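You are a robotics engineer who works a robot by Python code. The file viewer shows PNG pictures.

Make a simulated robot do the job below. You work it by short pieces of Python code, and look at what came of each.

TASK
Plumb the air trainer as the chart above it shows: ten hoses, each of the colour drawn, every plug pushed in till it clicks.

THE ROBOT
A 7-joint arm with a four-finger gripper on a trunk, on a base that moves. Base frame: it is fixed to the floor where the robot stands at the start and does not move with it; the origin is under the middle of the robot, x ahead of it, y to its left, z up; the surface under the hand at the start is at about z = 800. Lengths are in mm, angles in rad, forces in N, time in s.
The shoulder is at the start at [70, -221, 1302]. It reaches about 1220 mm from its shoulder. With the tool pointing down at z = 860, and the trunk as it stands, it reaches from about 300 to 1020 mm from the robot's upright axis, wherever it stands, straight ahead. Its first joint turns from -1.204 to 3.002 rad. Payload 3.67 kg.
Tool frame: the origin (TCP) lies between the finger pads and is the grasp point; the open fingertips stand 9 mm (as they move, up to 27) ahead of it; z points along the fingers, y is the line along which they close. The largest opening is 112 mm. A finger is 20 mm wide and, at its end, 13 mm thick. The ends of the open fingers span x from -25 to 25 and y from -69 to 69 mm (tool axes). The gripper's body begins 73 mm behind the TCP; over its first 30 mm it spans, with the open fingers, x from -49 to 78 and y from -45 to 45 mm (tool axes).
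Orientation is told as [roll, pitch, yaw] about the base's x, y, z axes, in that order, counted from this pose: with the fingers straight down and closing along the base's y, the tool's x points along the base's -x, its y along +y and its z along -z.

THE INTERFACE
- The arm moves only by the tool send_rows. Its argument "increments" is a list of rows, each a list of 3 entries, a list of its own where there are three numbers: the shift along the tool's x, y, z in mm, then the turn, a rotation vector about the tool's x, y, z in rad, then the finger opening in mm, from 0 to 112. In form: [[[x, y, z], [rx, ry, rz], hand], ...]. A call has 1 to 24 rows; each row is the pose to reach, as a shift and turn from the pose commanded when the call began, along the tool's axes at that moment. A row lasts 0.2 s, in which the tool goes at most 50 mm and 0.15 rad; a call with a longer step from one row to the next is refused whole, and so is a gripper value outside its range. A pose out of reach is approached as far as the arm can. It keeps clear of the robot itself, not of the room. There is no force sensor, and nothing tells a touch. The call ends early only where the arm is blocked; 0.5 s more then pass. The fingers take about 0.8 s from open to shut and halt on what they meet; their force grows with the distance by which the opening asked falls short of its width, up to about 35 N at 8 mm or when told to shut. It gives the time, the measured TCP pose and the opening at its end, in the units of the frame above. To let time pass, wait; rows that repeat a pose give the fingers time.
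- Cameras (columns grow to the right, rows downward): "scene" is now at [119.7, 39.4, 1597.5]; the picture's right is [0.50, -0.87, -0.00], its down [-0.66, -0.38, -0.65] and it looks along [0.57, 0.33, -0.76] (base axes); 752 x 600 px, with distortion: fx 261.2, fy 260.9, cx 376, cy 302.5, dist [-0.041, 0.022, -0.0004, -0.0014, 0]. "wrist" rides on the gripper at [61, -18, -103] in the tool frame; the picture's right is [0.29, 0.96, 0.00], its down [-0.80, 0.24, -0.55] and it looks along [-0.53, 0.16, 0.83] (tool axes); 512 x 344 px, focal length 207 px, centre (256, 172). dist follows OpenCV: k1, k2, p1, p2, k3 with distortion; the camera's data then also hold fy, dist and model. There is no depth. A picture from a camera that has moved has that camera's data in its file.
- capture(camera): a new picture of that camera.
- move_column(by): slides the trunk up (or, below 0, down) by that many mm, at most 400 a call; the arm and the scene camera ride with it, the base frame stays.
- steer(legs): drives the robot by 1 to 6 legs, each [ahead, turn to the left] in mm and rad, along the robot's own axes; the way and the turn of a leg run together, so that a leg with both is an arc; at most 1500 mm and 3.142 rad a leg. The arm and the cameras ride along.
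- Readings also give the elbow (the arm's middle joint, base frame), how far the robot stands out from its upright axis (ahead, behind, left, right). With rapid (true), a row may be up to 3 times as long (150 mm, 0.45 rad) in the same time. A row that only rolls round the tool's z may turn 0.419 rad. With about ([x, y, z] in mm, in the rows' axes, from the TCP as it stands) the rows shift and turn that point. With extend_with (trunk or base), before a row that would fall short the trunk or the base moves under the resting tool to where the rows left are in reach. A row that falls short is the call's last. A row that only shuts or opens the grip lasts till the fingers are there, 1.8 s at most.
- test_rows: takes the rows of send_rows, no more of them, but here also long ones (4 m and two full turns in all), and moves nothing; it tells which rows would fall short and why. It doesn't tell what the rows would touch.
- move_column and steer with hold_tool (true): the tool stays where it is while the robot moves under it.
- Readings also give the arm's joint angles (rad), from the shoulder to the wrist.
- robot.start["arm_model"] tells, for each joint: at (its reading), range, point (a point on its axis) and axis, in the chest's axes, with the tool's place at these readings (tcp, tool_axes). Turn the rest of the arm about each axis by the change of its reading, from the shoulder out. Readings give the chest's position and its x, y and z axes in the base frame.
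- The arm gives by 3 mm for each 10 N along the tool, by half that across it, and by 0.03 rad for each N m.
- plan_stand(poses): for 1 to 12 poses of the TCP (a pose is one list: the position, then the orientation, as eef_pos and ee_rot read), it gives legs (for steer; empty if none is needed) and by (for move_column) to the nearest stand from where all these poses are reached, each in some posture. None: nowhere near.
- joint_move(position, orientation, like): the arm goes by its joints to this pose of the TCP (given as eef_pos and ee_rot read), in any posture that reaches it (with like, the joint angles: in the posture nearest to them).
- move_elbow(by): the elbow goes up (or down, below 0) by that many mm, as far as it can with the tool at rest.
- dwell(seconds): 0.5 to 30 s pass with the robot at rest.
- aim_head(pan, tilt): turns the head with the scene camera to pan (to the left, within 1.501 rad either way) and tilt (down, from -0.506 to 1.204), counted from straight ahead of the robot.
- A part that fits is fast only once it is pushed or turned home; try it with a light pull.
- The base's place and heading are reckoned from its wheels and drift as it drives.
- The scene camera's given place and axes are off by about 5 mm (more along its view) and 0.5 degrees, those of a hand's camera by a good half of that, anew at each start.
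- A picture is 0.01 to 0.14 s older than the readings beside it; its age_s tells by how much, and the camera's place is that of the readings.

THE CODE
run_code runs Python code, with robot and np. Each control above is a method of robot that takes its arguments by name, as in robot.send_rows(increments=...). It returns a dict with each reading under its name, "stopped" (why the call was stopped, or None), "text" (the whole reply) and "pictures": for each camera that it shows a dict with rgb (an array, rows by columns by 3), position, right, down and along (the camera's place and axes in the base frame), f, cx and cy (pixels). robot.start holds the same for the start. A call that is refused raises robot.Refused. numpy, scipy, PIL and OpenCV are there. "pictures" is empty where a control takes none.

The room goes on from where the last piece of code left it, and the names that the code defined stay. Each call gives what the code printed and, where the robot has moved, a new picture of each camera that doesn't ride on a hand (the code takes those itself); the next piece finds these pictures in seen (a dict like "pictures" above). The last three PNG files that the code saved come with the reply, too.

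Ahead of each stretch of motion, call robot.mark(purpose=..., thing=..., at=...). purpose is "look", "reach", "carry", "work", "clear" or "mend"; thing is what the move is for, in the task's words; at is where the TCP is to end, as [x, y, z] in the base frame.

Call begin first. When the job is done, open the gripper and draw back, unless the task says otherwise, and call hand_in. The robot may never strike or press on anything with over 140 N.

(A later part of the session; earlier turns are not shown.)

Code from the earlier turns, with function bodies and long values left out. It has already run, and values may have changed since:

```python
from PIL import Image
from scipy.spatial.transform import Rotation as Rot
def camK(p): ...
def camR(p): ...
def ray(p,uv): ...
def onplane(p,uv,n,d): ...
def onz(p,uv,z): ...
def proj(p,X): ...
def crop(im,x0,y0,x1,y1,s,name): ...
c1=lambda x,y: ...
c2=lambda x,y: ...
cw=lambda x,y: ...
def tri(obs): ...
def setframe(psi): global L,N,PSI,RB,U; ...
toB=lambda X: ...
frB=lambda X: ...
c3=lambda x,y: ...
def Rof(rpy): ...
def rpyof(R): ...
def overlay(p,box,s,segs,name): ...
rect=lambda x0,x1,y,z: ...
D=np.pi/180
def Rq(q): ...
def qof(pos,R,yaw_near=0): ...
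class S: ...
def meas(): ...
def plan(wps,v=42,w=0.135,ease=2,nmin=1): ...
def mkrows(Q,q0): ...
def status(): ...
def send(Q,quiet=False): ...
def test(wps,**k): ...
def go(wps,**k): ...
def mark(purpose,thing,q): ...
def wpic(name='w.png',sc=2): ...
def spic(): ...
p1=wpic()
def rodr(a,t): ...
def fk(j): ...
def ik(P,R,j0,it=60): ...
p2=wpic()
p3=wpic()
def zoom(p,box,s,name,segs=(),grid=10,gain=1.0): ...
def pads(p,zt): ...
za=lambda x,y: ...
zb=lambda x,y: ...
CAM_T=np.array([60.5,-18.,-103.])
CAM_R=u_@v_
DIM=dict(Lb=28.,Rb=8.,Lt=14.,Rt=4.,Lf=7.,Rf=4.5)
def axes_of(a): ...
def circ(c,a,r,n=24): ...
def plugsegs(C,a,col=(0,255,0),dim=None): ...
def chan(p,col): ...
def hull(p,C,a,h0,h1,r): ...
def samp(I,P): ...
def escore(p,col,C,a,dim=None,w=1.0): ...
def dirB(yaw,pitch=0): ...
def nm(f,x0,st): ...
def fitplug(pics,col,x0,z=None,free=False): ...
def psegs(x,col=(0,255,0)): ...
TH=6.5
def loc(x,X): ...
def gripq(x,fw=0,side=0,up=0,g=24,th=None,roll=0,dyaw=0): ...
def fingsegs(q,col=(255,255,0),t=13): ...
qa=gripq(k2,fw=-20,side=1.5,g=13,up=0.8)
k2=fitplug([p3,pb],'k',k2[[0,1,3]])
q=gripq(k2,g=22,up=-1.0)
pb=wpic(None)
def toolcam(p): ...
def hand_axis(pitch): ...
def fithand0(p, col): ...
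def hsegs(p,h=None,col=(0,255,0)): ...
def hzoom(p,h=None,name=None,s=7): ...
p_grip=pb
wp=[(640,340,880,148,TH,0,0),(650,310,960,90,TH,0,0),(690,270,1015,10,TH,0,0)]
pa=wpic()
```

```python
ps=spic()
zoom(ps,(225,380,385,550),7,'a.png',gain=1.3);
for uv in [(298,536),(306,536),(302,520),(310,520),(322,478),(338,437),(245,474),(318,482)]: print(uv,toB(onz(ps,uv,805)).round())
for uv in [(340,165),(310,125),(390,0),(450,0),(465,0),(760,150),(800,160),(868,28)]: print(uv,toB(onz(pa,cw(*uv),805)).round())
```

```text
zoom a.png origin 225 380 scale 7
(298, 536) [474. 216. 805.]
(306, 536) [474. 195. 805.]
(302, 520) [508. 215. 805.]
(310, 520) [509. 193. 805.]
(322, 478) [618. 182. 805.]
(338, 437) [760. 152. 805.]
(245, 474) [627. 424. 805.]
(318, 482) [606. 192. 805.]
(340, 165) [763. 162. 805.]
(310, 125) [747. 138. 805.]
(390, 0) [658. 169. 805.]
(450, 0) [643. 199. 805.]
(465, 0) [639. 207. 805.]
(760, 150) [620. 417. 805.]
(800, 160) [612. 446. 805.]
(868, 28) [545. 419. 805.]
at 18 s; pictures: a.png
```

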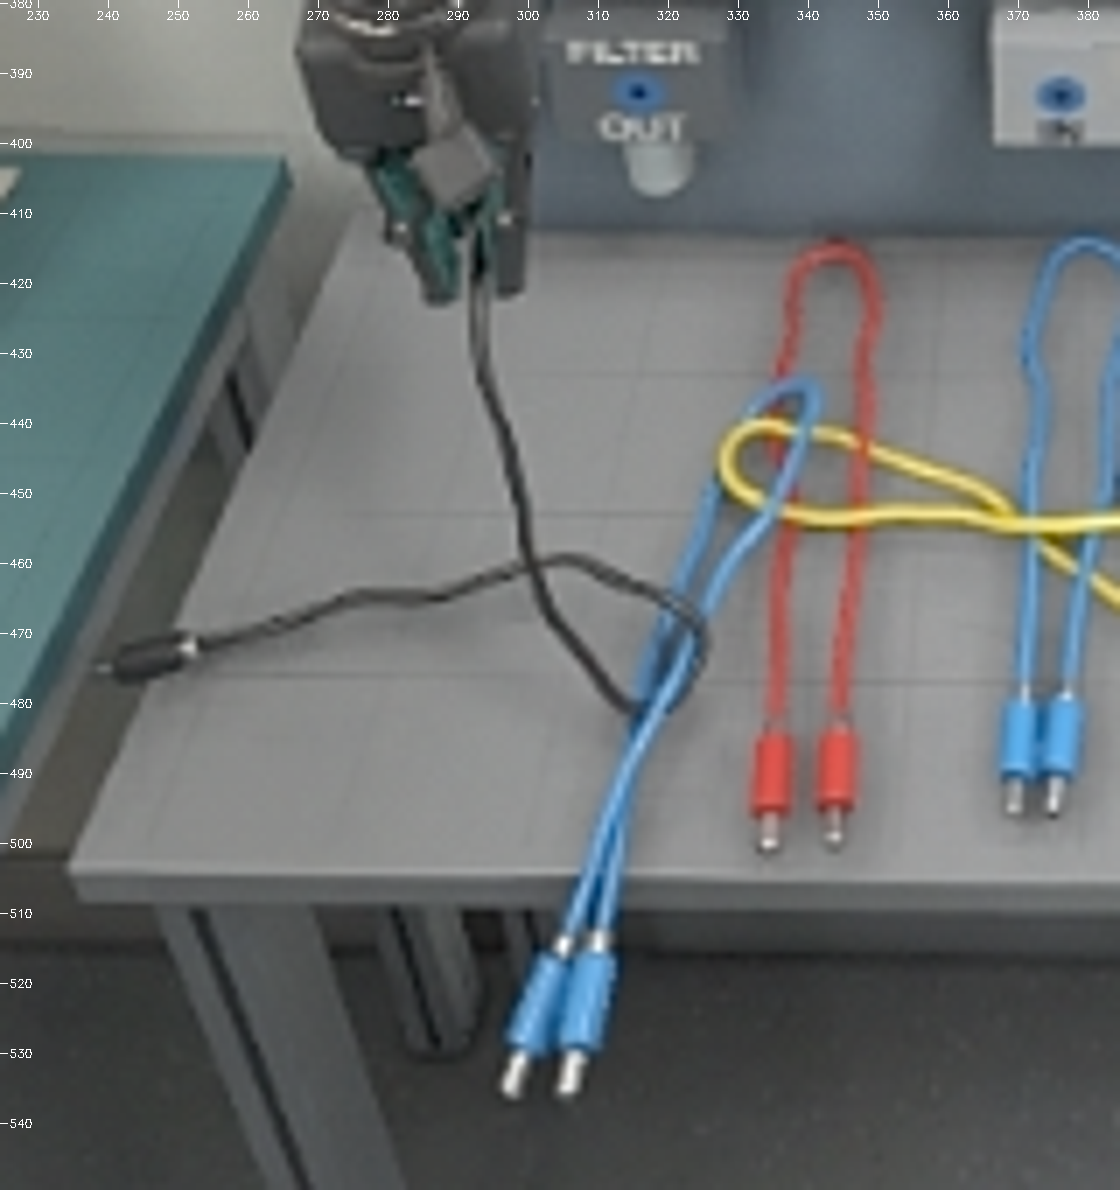

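```python
zs=lambda x,y:(225+(x+.5)/7-.5,380+(y+.5)/7-.5)
print('corner',toB(onz(ps,zs(70,871),800)),'board foot',toB(onz(ps,zs(700,235),800)))
print('wrist board foot',[toB(onz(pa,cw(*uv),800)).round(1) for uv in [(0,140),(200,222),(380,293)]])
for nf in (822,826,830):
    print(nf,toB(onplane(ps,zs(638,91),N,nf)),toB(onplane(ps,zs(1060,95),N,nf)),toB(onplane(S.pics[0],cw(949,590),N,nf)),toB(onplane(p1,cw(99,431),N,nf)))
print(toB(tri([(pa,cw(52,238)),(ps,zs(993,146))])[0]))
```

```text
corner [547.363 417.325 800.   ] board foot [868.296 220.017 800.   ]
wrist board foot [array([862.6, -63.2, 800. ]), array([863. ,  68.6, 800. ]), array([860.5, 216.4, 800. ])]
822 [822.    228.779 954.865] [822.     18.092 954.232] [822.    23.24 950.82] [822.    -99.246 949.635]
826 [826.    230.05  950.861] [826.     18.12  950.224] [826.     27.35  948.875] [826.    -99.414 947.293]
830 [830.    231.321 946.856] [830.     18.149 946.216] [830.     31.46  946.929] [830.    -99.581 944.95 ]
[831.776  52.588 906.648]
at 18 s; pictures: none, as the robot has not moved
```

```python
go([(718,214,995,0,TH,0,0)],v=30)
pa=wpic()
```

```text
t 19.7 meas [719.1 213.9 994.8  -0.1   6.4   0.1] err [ 1.1 -0.1 -0.2 -0.1 -0.1  0.1] gap 15.9 J [ 2.26 -0.15  0.36  1.72 -0.52 -0.51  1.04] elb [ 503.   -5. 1601.] 
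pic 9
at 20 s; pictures: scene, w.png
```

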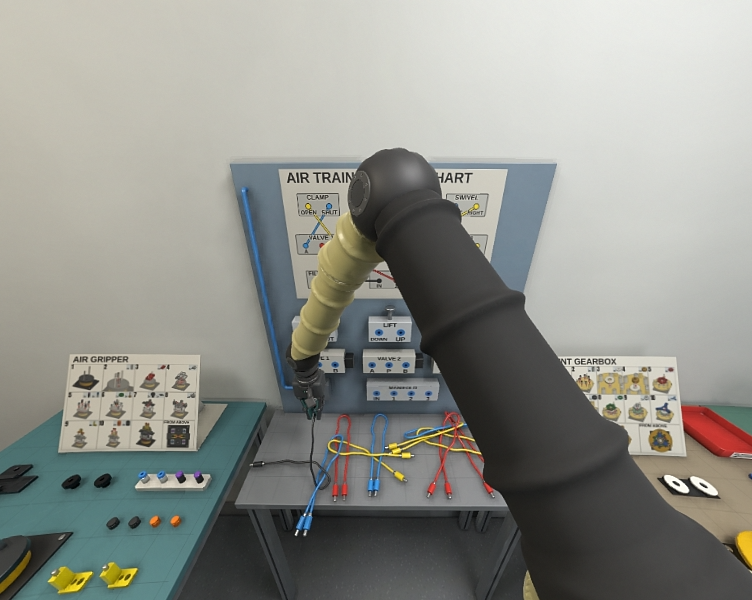

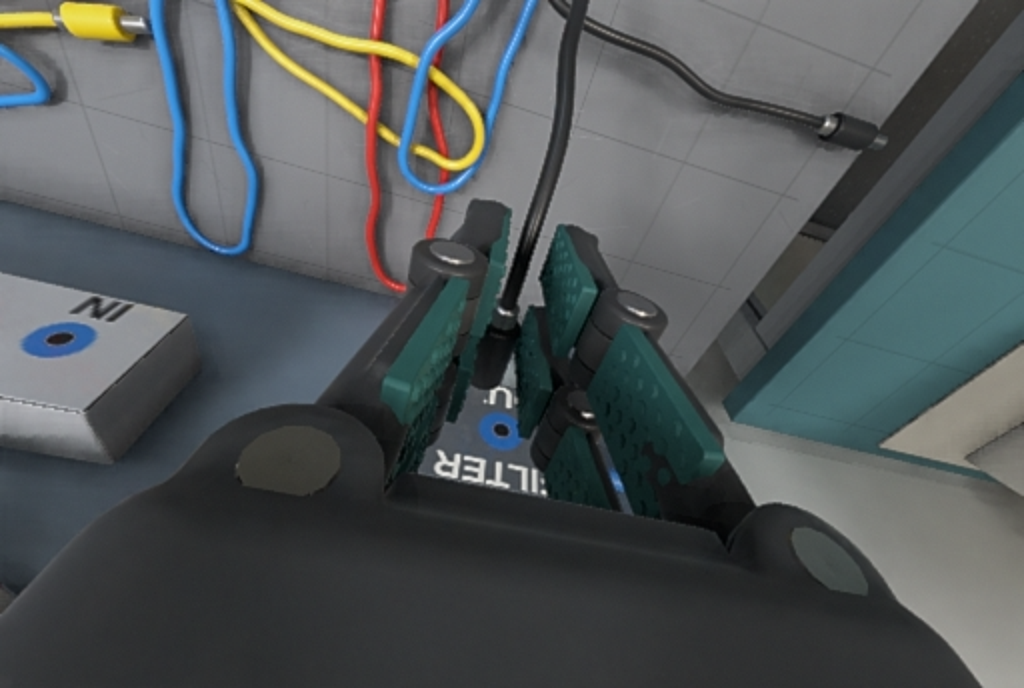

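```python
RR,RH=12.,4.2
def ringscore(p,X,rr=None,w=1.0,rh=None):
    rr=rr or RR;rh=rh or RH
    out=0
    for r,sg in((rr,1),(rh,-1)):
        P=proj(p,circ(X,N,r,48)[:-1]);T=np.roll(P,-1,0)-np.roll(P,1,0);Nn=np.c_[T[:,1],-T[:,0]];Nn/=np.linalg.norm(Nn,axis=1)[:,None]
        if ((P-P.mean(0))*Nn).sum()<0:Nn=-Nn
        I=chan(p,'b');ww=w if sg>0 else min(w,1.)
        out+=sg*np.mean(samp(I,P-ww*Nn)-samp(I,P+ww*Nn))*(1 if sg>0 else .6)
    return out
def fitport(p,X0,search=8,size=False):
    n0=X0[0];best=max(((ringscore(p,frB([n0,X0[1]+a,X0[2]+b]),w=2),a,b) for a in np.arange(-search,search+.1,2) for b in np.arange(-search,search+.1,2)))
    x,v=nm(lambda x:-ringscore(p,frB([n0,x[0],x[1]])),[X0[1]+best[1],X0[2]+best[2]],[1,1])
    if size:
        y,v2=nm(lambda x:-ringscore(p,frB([n0,x[0],x[1]]),x[2],rh=x[3]),np.r_[x,RR,RH],[.5,.5,.5,.5]);print('size',y.round(2),v2)
    X=np.array([n0,x[0],x[1]]);return X,proj(p,frB(X)),-v
def ringsegs(X,col=(255,255,0)): return [(circ(frB(X),N,RR),col),(circ(frB(X),N,RH),col)]
XF,uF,v=fitport(pa,(822,233,950),size=True);print(XF,v)
XI,uI,v=fitport(pa,(822,23,950),size=True);print(XI,v)
X0,u0,v=fitport(S.pics[0],(822,23,950),size=True);print(X0,v)
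X,e=tri([(pa,uI),(S.pics[0],u0)]);print(toB(X),e)
zoom(pa,(0,90,130,245),7,'a.png',ringsegs(XI),gain=1.2);
zoom(pa,(215,160,290,250),9,'b.png',ringsegs(XF),gain=1.2);
```

```text
size [236.08 946.67  12.15   4.87] -91.40544963952077
[822.    236.018 946.771] 88.88398060472437
size [ 24.75 948.31  11.8    4.87] -90.36522345735975
[822.     24.694 948.236] 87.22631698366968
size [ 22.66 950.27  11.71   4.37] -105.80753993088827
[822.     22.694 950.197] 105.32216524324151
[822.862  24.231 948.74 ] [array([-0.7,  0.9]), array([-0.2, -0.7])]
zoom a.png origin 0 90 scale 7
zoom b.png origin 215 160 scale 9
at 20 s; pictures: a.png, b.png
```

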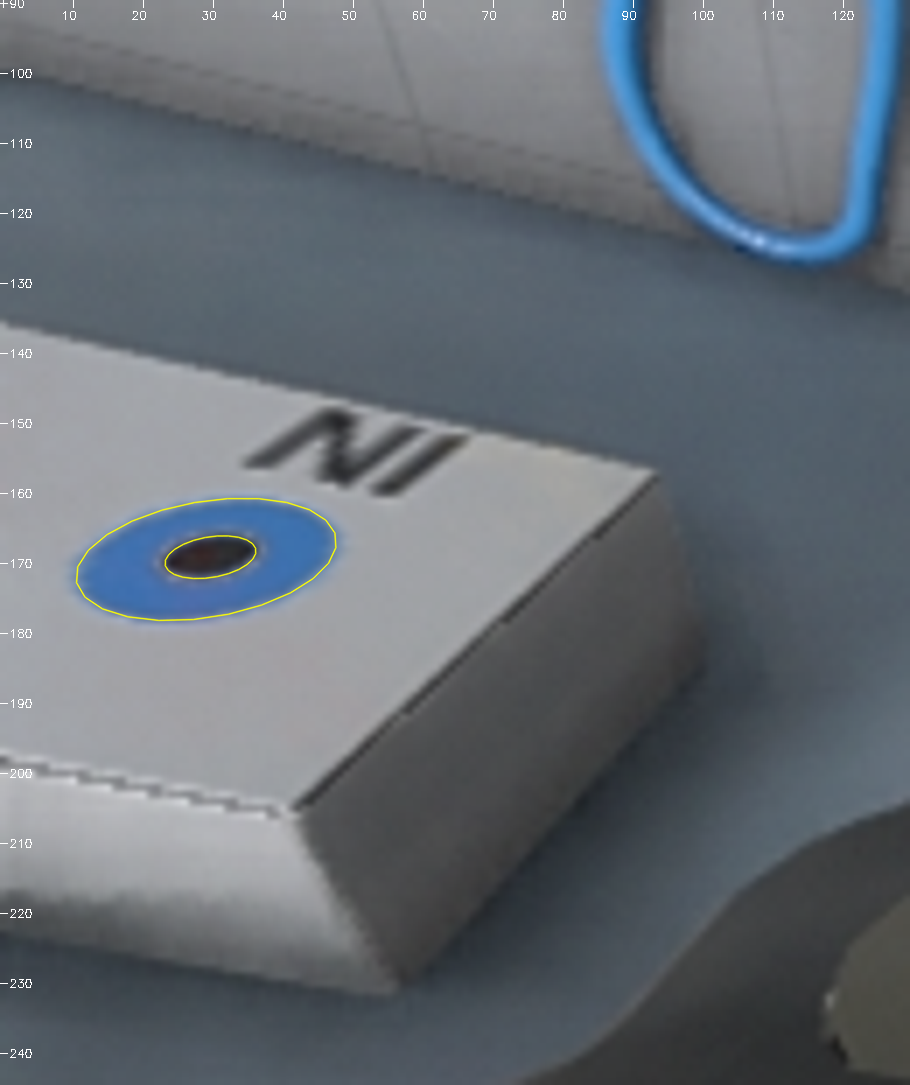

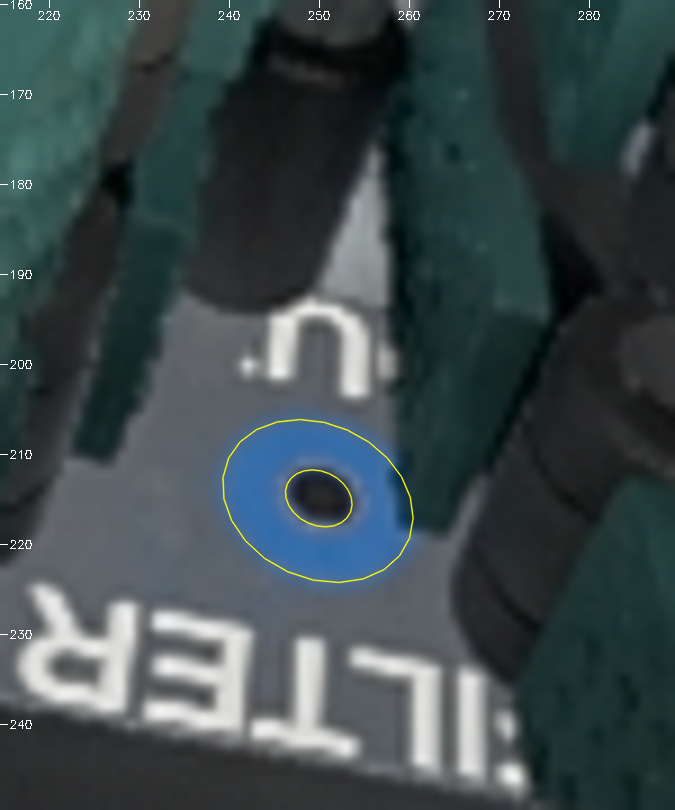

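```python
RH=4.8
za=lambda x,y:((x+.5)/7-.5,90+(y+.5)/7-.5)
fo=[toB(onz(pa,uv,800)) for uv in [za(0,78),za(400,165),za(680,237),za(905,297),cw(380,290)]];print(np.round(fo,1))
for nb in (862,864):
  for b,f in [(za(397,993),za(292,817)),(za(708,668),za(657,471))]:
    Bk=toB(onplane(pa,b,N,nb)); f1=toB(onz(pa,f,Bk[2])); f2=toB(onplane(pa,f,L,Bk[1])); print(nb,Bk.round(1),f1.round(1),f2.round(1))
for uv in [za(0,320),za(657,471)]: print(toB(onplane(pa,uv,N,823)))
print(toB(onplane(pa,za(292,817),N,823)),toB(onplane(pa,za(0,762),N,823)))
print([toB(onz(p3,cw(*uv),800)).round(1) for uv in [(462,341),(580,305),(700,262),(1020,153)]])
print([toB(onz(p2,cw(*uv),800)).round(1) for uv in [(522,351),(467,0)]])
```

```text
[[ 866.2 -143.7  800. ]
 [ 862.3  -66.8  800. ]
 [ 862.4  -10.4  800. ]
 [ 863.    37.2  800. ]
 [ 857.4  133.7  800. ]]
862 [862.   58.9 981.8] [824.5  58.2 981.8] [823.5  58.9 982.4]
862 [862.   61.4 917.1] [819.   61.3 917.1] [818.9  61.4 917.2]
864 [864.   57.7 980.8] [826.2  56.9 980.8] [825.2  57.7 981.4]
864 [864.   60.2 915.5] [820.6  60.1 915.5] [820.5  60.2 915.6]
[823.    -29.464 913.263]
[823.     58.269 913.079]
[823.     59.334 982.722] [823.     29.59  982.736]
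[array([546.4, 420.9, 800. ]), array([543.9, 341.8, 800. ]), array([545.7, 271.6, 800. ]), array([546.4, 127.5, 800. ])]
[array([544.7, 419.1, 800. ]), array([547.1, 175.1, 800. ])]
at 20 s; pictures: none, as the robot has not moved
```

```python
DIM.update(Lb=26.,Lf=6.,Lt=14.)
S.hand=np.array([-24.8,-0.8,23.9,6.2])
def tipT(h=None):
    h=S.hand if h is None else h;return h[:3]+hand_axis(h[3])*(DIM['Lb']/2+DIM['Lt'])
YAWB=0.3
def insq(X,d,dl=0,dz=0,g=0,extra=1.0,roll=0):
    # d: depth of the tip past the face
    q=np.array([0,0,0,YAWB,S.hand[3]+extra,roll,g],float)
    q[:3]=np.array(X)+[d,dl,dz]-toB(Rq(q)@tipT());return q
XF,uF,v=fitport(pa,(821,236,947));print(XF)
go([insq(XF,-10)],v=20)
pb=wpic()
X2,u2,v=fitport(pb,XF,search=4,size=True);print(X2,v)
tp=toB(pb['position']+pb['R']@(tipT()-CAM_T));print('tip',tp)
t=toolcam(pb)
I1=hzoom(pb,s=10);I2=zoom(pb,(215,165,280,255),10,None,ringsegs(X2)+[(frB(tp),(255,0,0)),(frB(tp+[10,0,0]),(0,255,0))],gain=1.3)
Image.fromarray(np.hstack([I1,I2])).save('a.png')
```

```text
[821.    235.835 947.48 ]
t 21.2 meas [756.5 235.  967.3   0.5   7.1  -0.1] err [ 0.  -1.3 -0.3  0.2 -0.1 -0.1] gap 15.9 J [ 2.17 -0.17  0.34  1.59 -0.52 -0.53  1.02] elb [ 523.   14. 1565.] 
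pic 10
size [236.22 948.3   11.87   4.87] -56.528860089136984
[821.    236.204 948.246] 56.34089656978302
tip [809.328 235.129 946.717]
zoom None origin 215 135 scale 10
zoom None origin 215 165 scale 10
at 21 s; pictures: scene, w.png, a.png
```

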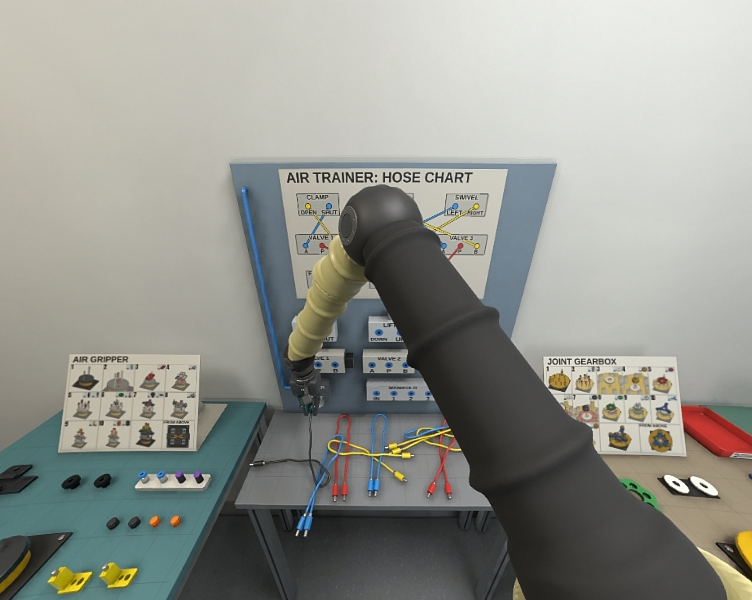

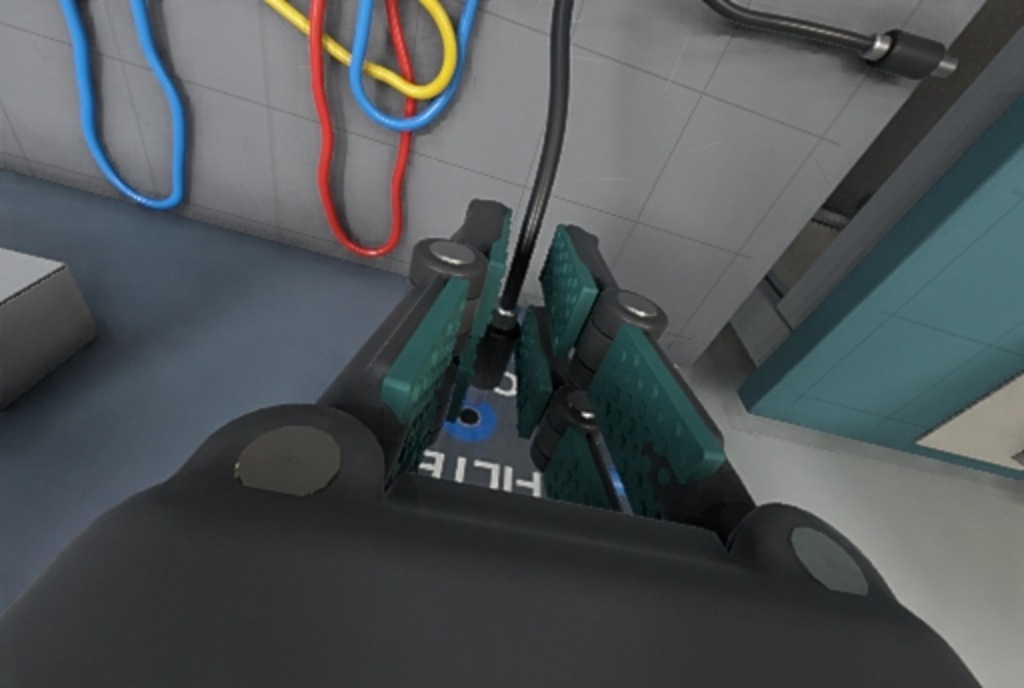

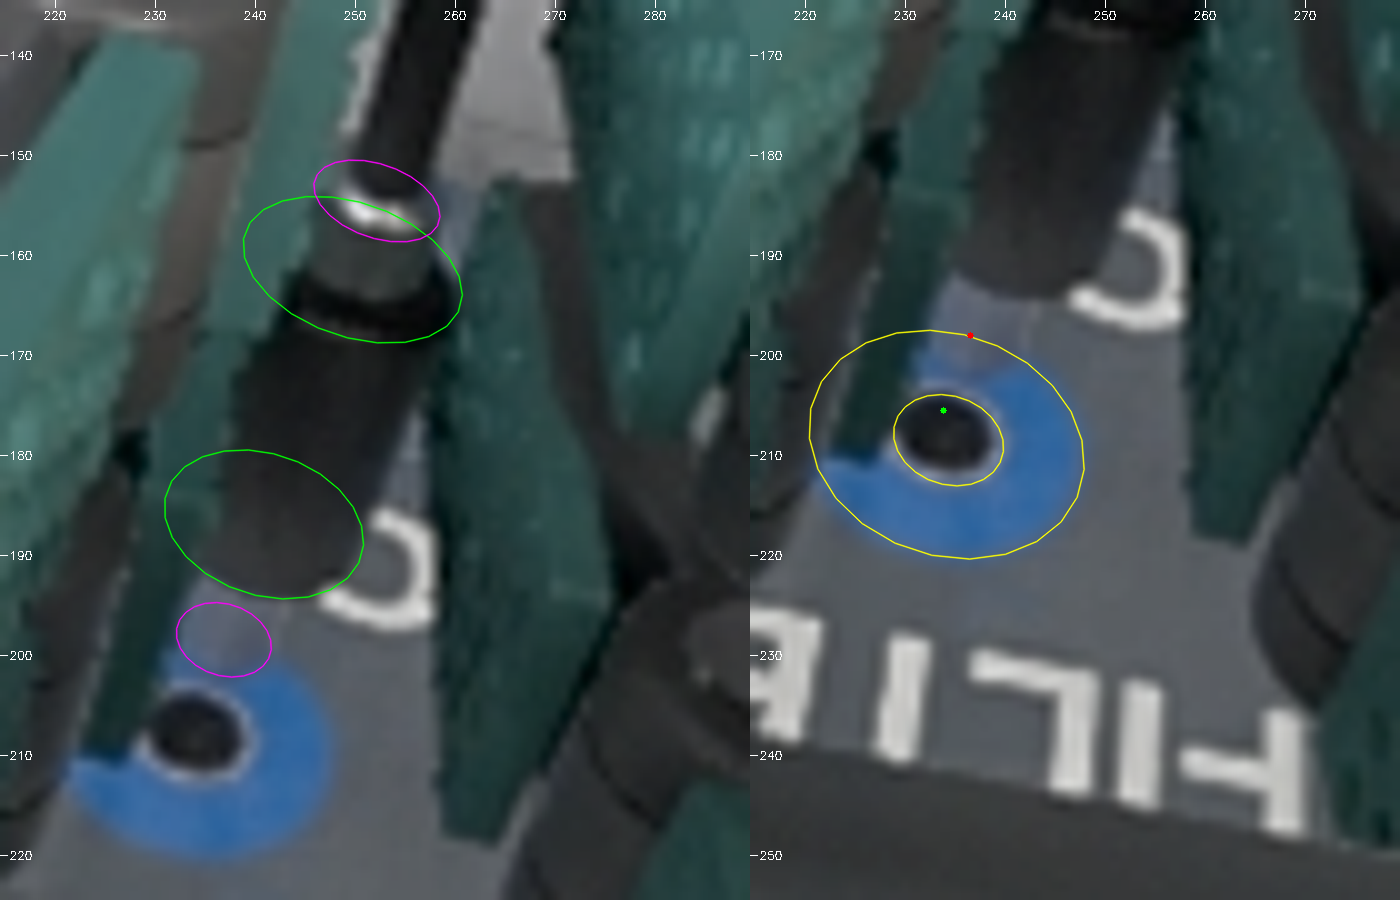

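```python
for p in S.pics:
    cq=toB(p['position']-p['R']@CAM_T)
    lg=[l for l in S.log if np.allclose(l[1],p['q'])]
    print(p['id'],'cam-meas',(cq-p['q'][:3]).round(1),'meas-cmd',(p['q']-lg[0][0]).round(1) if lg else '', 'rot',(Rot.from_matrix(camR(p)@CAM_R.T@p['R'].T).as_rotvec()/D).round(2))
r=robot.capture(camera='wrist');print(r['text'],r['pictures']['wrist']['position'],pb['position'],r['pictures']['wrist']['age_s'],np.abs(r['pictures']['wrist']['rgb'].astype(int)-pb['rgb']).mean())
pc=dict(pb);pc.update(r['pictures']['wrist']);[pc.pop(k) for k in list(pc) if k.startswith('ch_')]
print(fitport(pc,XF,search=4))
```

```text
0 cam-meas [-0.7 -0.4 -0.2] meas-cmd  rot [-0.04 -0.09  0.04]
1 cam-meas [-0.7  1.6 -0.8] meas-cmd [-0.2 -0.4  0.7  0.  -0.1  0.1] rot [-0.09  0.06 -0.08]
2 cam-meas [0.4 0.2 0.2] meas-cmd  rot [-0.01  0.    0.02]
3 cam-meas [-1.1  0.9  0. ] meas-cmd [ 0.2  0.7 -0.7  0.2 -0.1  0.2] rot [-0.03  0.04  0.03]
4 cam-meas [0.4 0.4 0.2] meas-cmd [-0.8  1.1  1.8 -0.2  0.  -0.1] rot [-0.05  0.19  0.18]
5 cam-meas [0.7 0.3 0.6] meas-cmd [-0.1  0.4  0.3  0.  -0.1 -0.2] rot [0.04 0.07 0.04]
6 cam-meas [-0.7  0.7  0.6] meas-cmd [ 2.2 -1.2  3.1  0.1 -0.4  0.1] rot [ 0.04 -0.01  0.05]
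7 cam-meas [ 2.2 -0.6  0.4] meas-cmd [-0.5  0.1  2.5 -0.  -0.3  0. ] rot [0.02 0.04 0.06]
8 cam-meas [-1.   0.4  0.5] meas-cmd [ 0.1  0.1 -0.3  0.2 -0.3 -0.1] rot [ 0.15 -0.16  0.08]
9 cam-meas [-1.6 -1.1  0.3] meas-cmd [ 1.1 -0.1 -0.2 -0.1 -0.1  0.1] rot [0.02 0.05 0.18]
10 cam-meas [-1.7  0.4 -0.4] meas-cmd [ 0.  -1.3 -0.3  0.2 -0.1 -0.1] rot [ 0.13 -0.04  0.05]
taken [ 595.2  397.7 1061.7] [ 595.2  397.7 1061.7] 0.022 3.9338776344476742
(array([821.   , 236.185, 948.241]), array([234.377, 208.425]), np.float64(58.45902485272143))
at 21 s; pictures: none, as the robot has not moved
```

```python
def wpic(name='w.png',sc=2,free=True):
    p=robot.capture(camera='wrist')['pictures']['wrist']
    m=meas();cm=S.q.copy();Rm=Rof(S.r['ee_rot']);Rc=camR(p)@CAM_R.T;Rk=Rq(cm)
    w=np.array([.5,.3,.2]) if free else np.array([0,.6,.4])
    R=Rot.from_matrix([Rk,Rm,Rc]).mean(weights=w).as_matrix()
    P=w[0]*frB(cm[:3])+w[1]*np.array(S.r['eef_pos'])+w[2]*(p['position']-R@CAM_T)
    p['raw']=(p['position'].copy(),camR(p));p['tcp']=P;p['R']=R;p['position']=P+R@CAM_T;p['right'],p['down'],p['along']=(R@CAM_R).T
    p['gap']=S.r['finger_gap'];p['q']=qof(P,R,cm[3]);p['cmd']=cm;p['m']=m;p['id']=len(S.pics);S.pics.append(p)
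    if name: Image.fromarray(p['rgb']).resize((512*sc,344*sc),Image.BICUBIC).save(name)
    return p
def zoom(p,box,s,name,segs=(),grid=10,gain=1.0,_z=zoom):
    import io,contextlib
    with contextlib.redirect_stdout(io.StringIO()): return _z(p,box,s,name,segs,grid,gain)
XF=np.array([821,236.7,948.6])
mark('work','black hose plug into FILTER OUT',insq(XF,14))
send([insq(XF,d) for d in(-7,-3,0,2,4,4)])
pc=wpic(None,free=False)
X2,u2,v=fitport(pc,XF,search=4,size=True);print(X2,v)
I1=hzoom(pc,s=10);I2=zoom(pc,(215,155,280,245),10,None,ringsegs(X2),gain=1.3)
Image.fromarray(np.hstack([I1,I2])).save('a.png')
```

```text
t 22.4 meas [763.7 236.9 967.3   0.8   6.3  -0.2] err [-6.7 -0.3 -1.4  0.5 -0.9 -0.2] gap 15.9 J [ 2.15 -0.16  0.35  1.56 -0.51 -0.56  0.99] elb [ 530.    8. 1554.] 
size [237.75 949.48  10.82   3.56] -41.61538096473582
[821.    236.875 948.689] 37.91202249576871
at 23 s; pictures: scene, a.png
```

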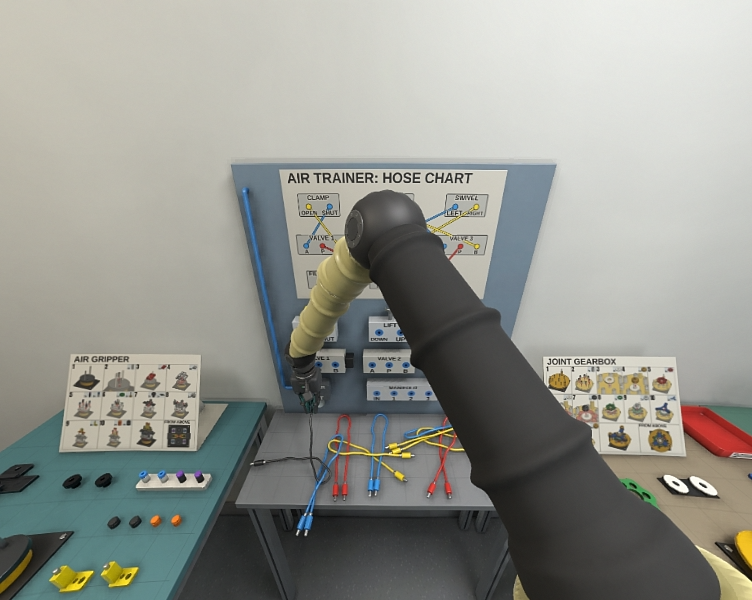

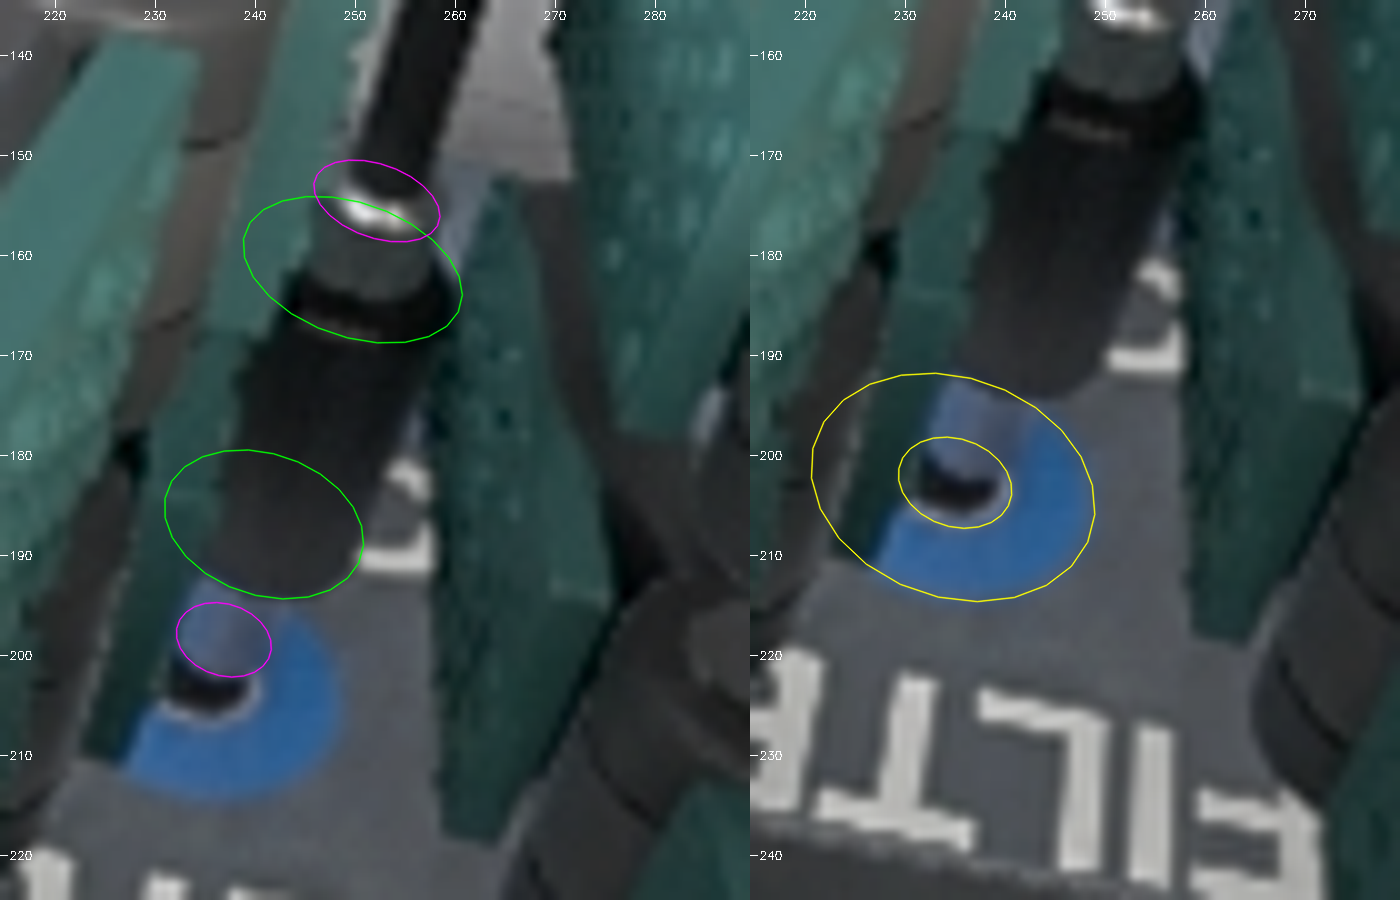

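```python
tp=toB(pc['tcp']+pc['R']@tipT());print('tip at contact',tp)
XF=toB(onplane(pc,u2,N,tp[0]-0.2));print(XF)
mark('mend','black hose plug into FILTER OUT',insq(XF,2))
send([insq(XF,-2.5,dz=-3),insq(XF,-2.5),insq(XF,-2),insq(XF,0),insq(XF,2.5),insq(XF,2.5)])
pc=wpic(None,free=False)
I1=hzoom(pc,s=10);I2=zoom(pc,(215,155,280,245),10,None,ringsegs(XF),gain=1.3)
Image.fromarray(np.hstack([I1,I2])).save('a.png')
```

```text
tip at contact [817.518 237.39  946.819]
[817.318 236.353 951.972]
t 23.9 meas [764.5 237.1 971.9   0.2   7.   -0.1] err [-0.7  0.2 -0.2 -0.1 -0.2 -0.1] gap 15.9 J [ 2.17 -0.17  0.34  1.57 -0.51 -0.55  1.  ] elb [ 526.   14. 1560.]
at 24 s; pictures: scene, a.png
```

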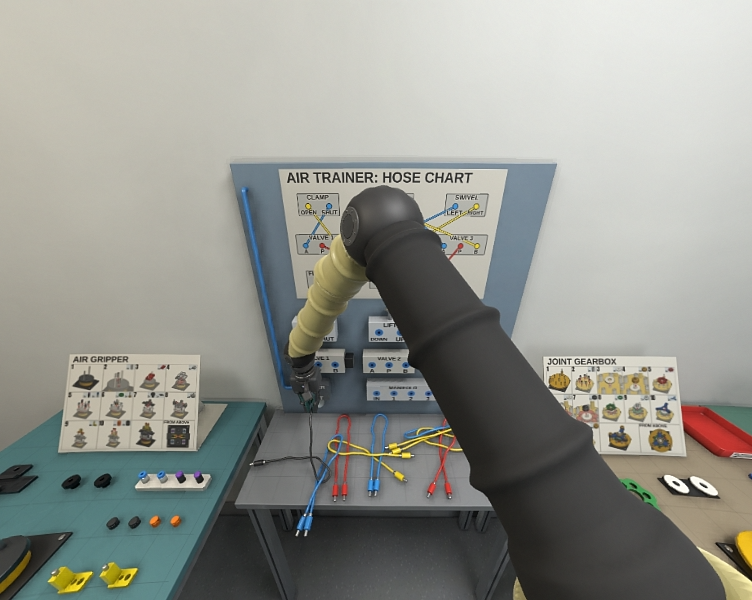

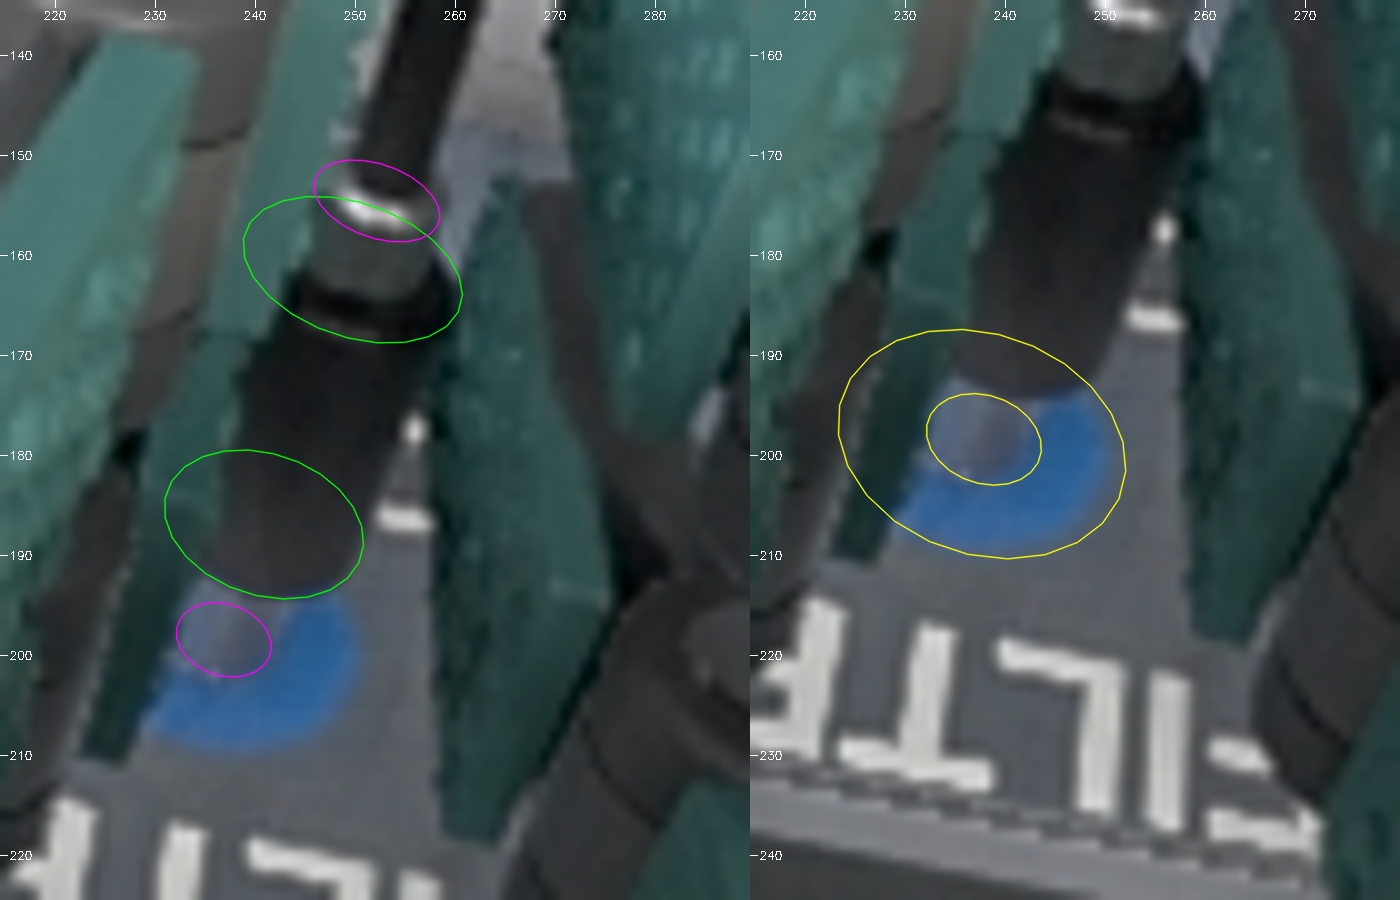

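```python
XF[1]-=0.6
mark('work','black hose plug into FILTER OUT',insq(XF,14))
send([insq(XF,d) for d in(5,7.5,9,9)])
pc=wpic(None,free=False);I1=hzoom(pc,s=8)
if (meas()-S.q)[0]>-3:
    send([insq(XF,d) for d in(11.5,14,16,17,17)])
pd=wpic(None,free=False);I2=hzoom(pd,s=8)
Image.fromarray(np.hstack([I1,I2])).save('a.png')
```

```text
t 25.0 meas [770.5 235.3 970.    0.5   7.   -0.1] err [-1.3 -1.  -2.1  0.2 -0.2 -0.1] gap 15.9 J [ 2.16 -0.15  0.35  1.56 -0.53 -0.56  1.01] elb [ 530.    5. 1556.] 
t 26.4 meas [776.  236.2 970.3   0.3   6.7  -0.3] err [-3.7 -0.1 -1.8  0.  -0.5 -0.3] gap 15.9 J [ 2.15 -0.15  0.35  1.54 -0.53 -0.58  1.  ] elb [ 539.    1. 1552.]
at 26 s; pictures: scene, a.png
```

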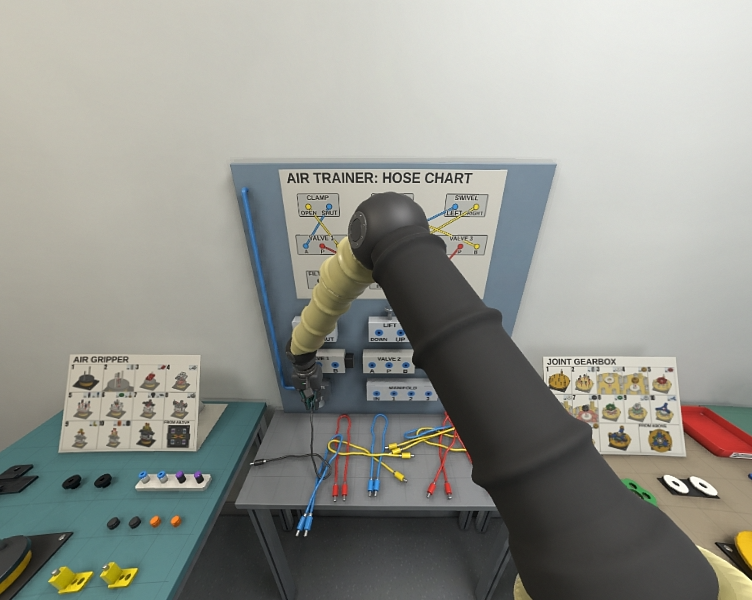

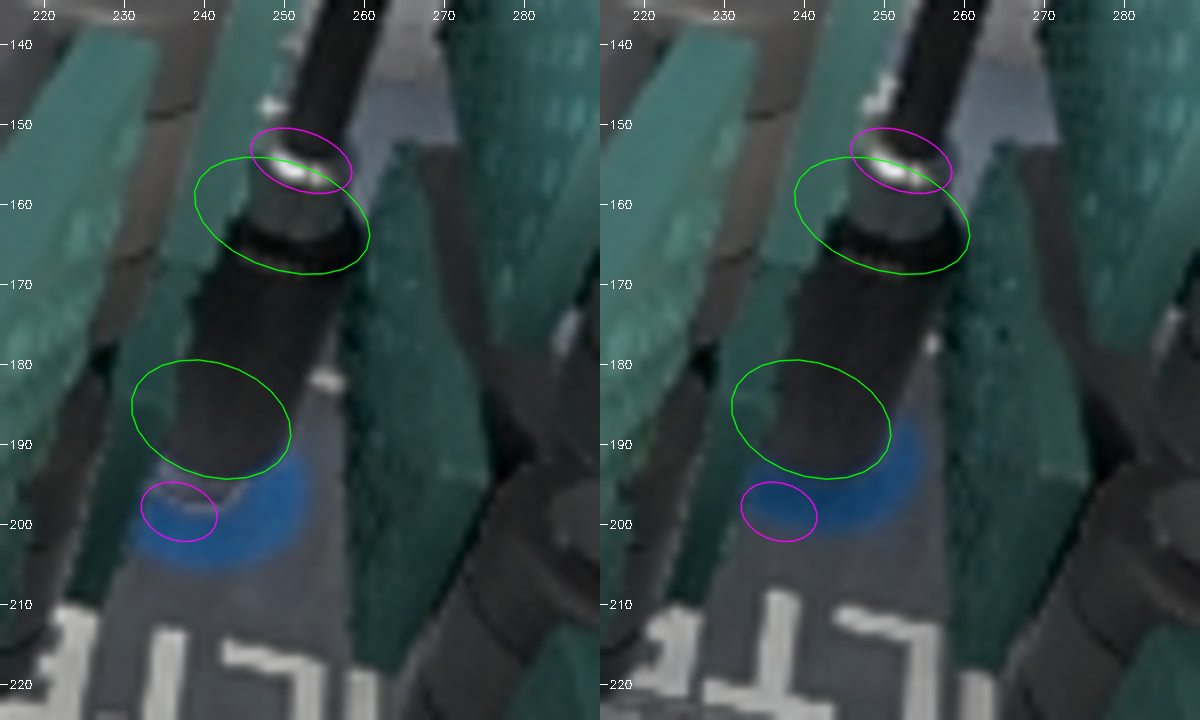

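```python
XF[2]=950.3
def seat(p,X):
    # depth of the tip, from where the ring lies along the held plug's axis
    t=toolcam(p);a=hand_axis(S.hand[3]);I=chan(p,'b');an=p['R'].T@N
    def sc(d,dy=0):
        P=proj(t,circ(tipT()-a*d+[0,dy,0],an,RR,72)[:-1]);c=P.mean(0);T=np.roll(P,-1,0)-np.roll(P,1,0);Nn=np.c_[T[:,1],-T[:,0]];Nn/=np.linalg.norm(Nn,axis=1)[:,None]
        if ((P-c)*Nn).sum()<0:Nn=-Nn
        m=(Nn[:,1]>0.3)&(P[:,0]>234)
        return np.mean((samp(I,P-Nn)-samp(I,P+Nn))[m])
    ds=np.arange(-4,16.5,.1);v=[sc(d) for d in ds];return round(ds[np.argmax(v)],1),round(max(v),1)
print(seat(pc,XF),seat(pd,XF))
send([insq(XF,d) for d in(18.5,20,20)])
pe=wpic(None,free=False);print(seat(pe,XF))
Image.fromarray(np.hstack([hzoom(pd,s=8),hzoom(pe,s=8)])).save('a.png')
```

```text
(np.float64(6.0), np.float64(42.0)) (np.float64(11.0), np.float64(33.8))
t 27.1 meas [777.3 235.8 970.5   0.3   6.7  -0.3] err [-5.4 -0.5  0.1  0.  -0.5 -0.3] gap 15.9 J [ 2.14 -0.14  0.35  1.53 -0.53 -0.58  0.99] elb [ 534.    3. 1550.] 
(np.float64(12.6), np.float64(33.5))
at 27 s; pictures: scene, a.png
```

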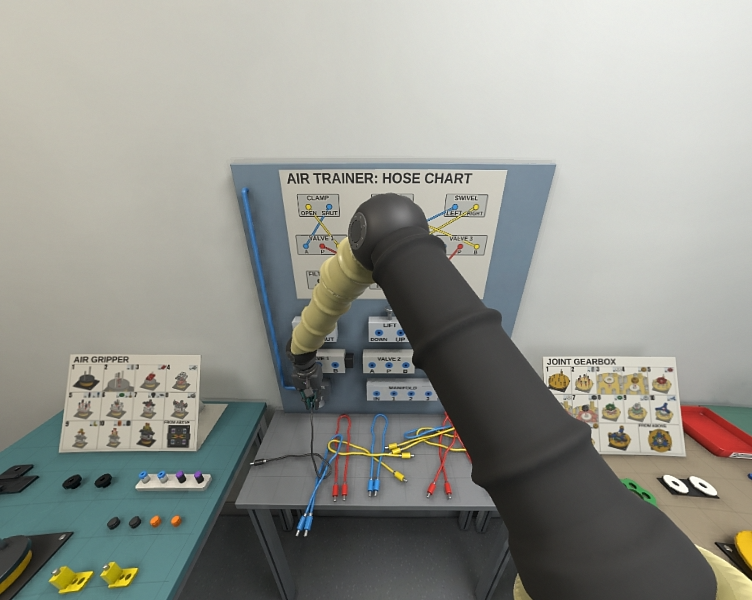

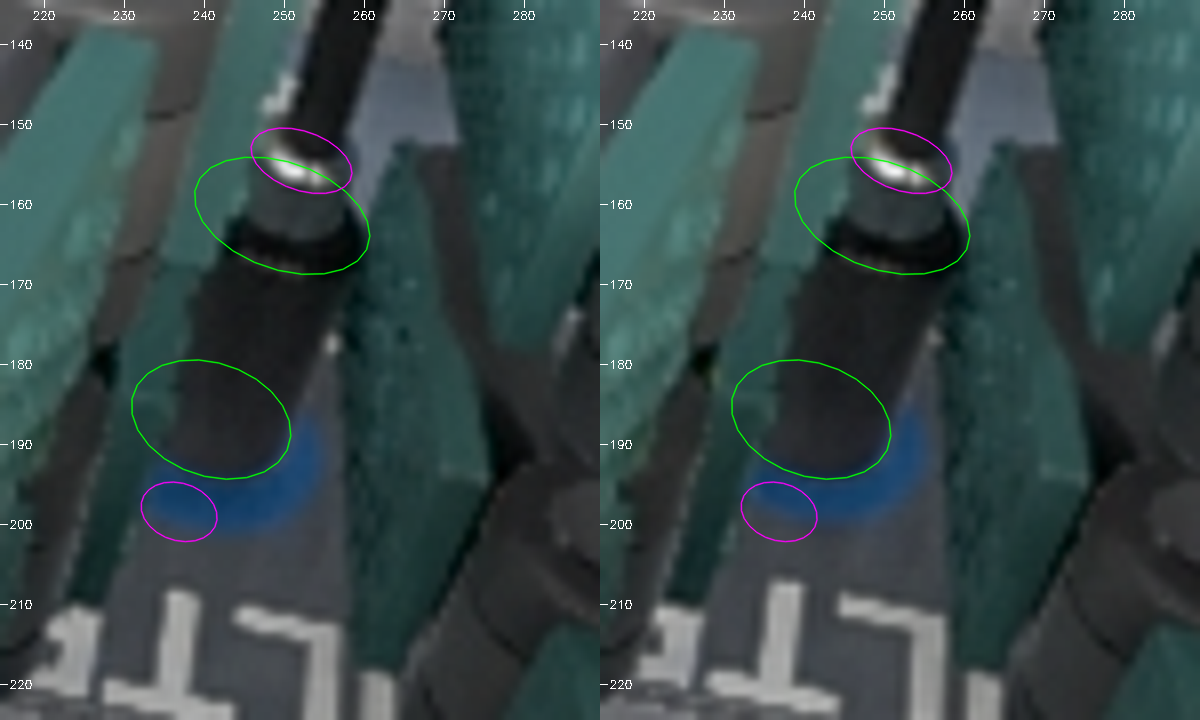

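```python
send([insq(XF,21,extra=1.7),insq(XF,22.5,extra=2),insq(XF,22.5,extra=2)])
pf=wpic(None,free=False);print(seat(pf,XF))
Image.fromarray(np.hstack([hzoom(pe,s=8),hzoom(pf,s=8)])).save('a.png')
```

```text
t 27.8 meas [777.2 235.8 970.1   0.5   7.1  -0.3] err [-7.7 -0.4  0.6  0.2 -1.1 -0.3] gap 15.9 J [ 2.14 -0.15  0.35  1.54 -0.53 -0.58  1.  ] elb [ 535.    4. 1550.] 
(np.float64(12.6), np.float64(34.2))
at 28 s; pictures: scene, a.png
```

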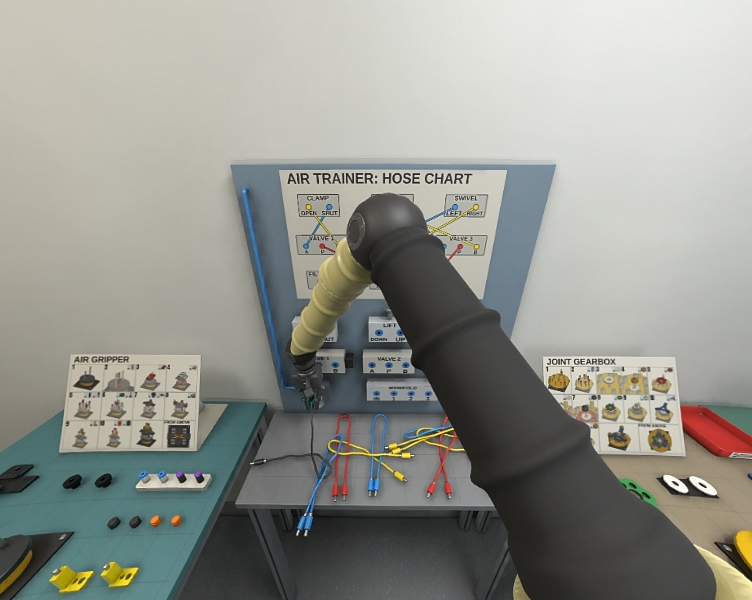

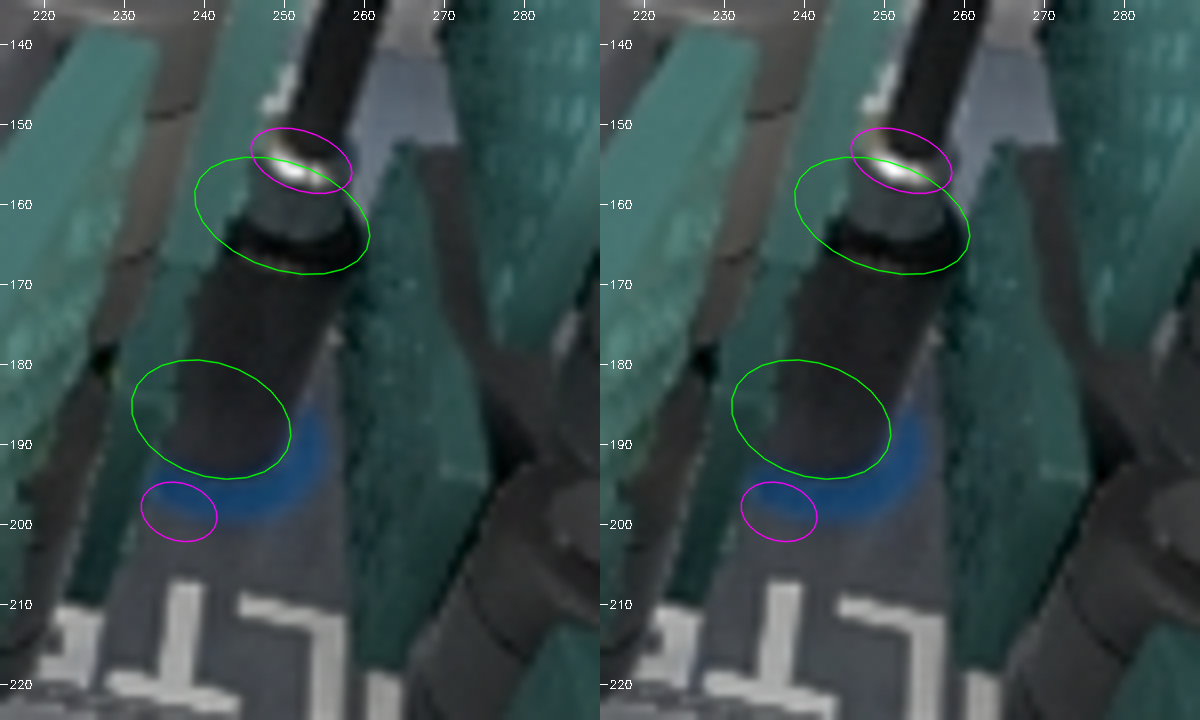

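```python
send([insq(XF,17,extra=.8),insq(XF,13,extra=.5),insq(XF,11.5,extra=.5),insq(XF,11.5,extra=.5),insq(XF,11.5,extra=.5)])
pg=wpic(None,free=False);print(seat(pg,XF))
Image.fromarray(np.hstack([hzoom(pf,s=8),hzoom(pg,s=8)])).save('a.png')
```

```text
t 28.9 meas [777.2 235.9 970.2   0.4   7.   -0.3] err [ 2.8 -0.3 -0.7  0.1  0.3 -0.3] gap 15.9 J [ 2.15 -0.15  0.35  1.54 -0.53 -0.58  1.  ] elb [ 535.    3. 1554.] 
(np.float64(12.5), np.float64(32.3))
at 29 s; pictures: scene, a.png
```

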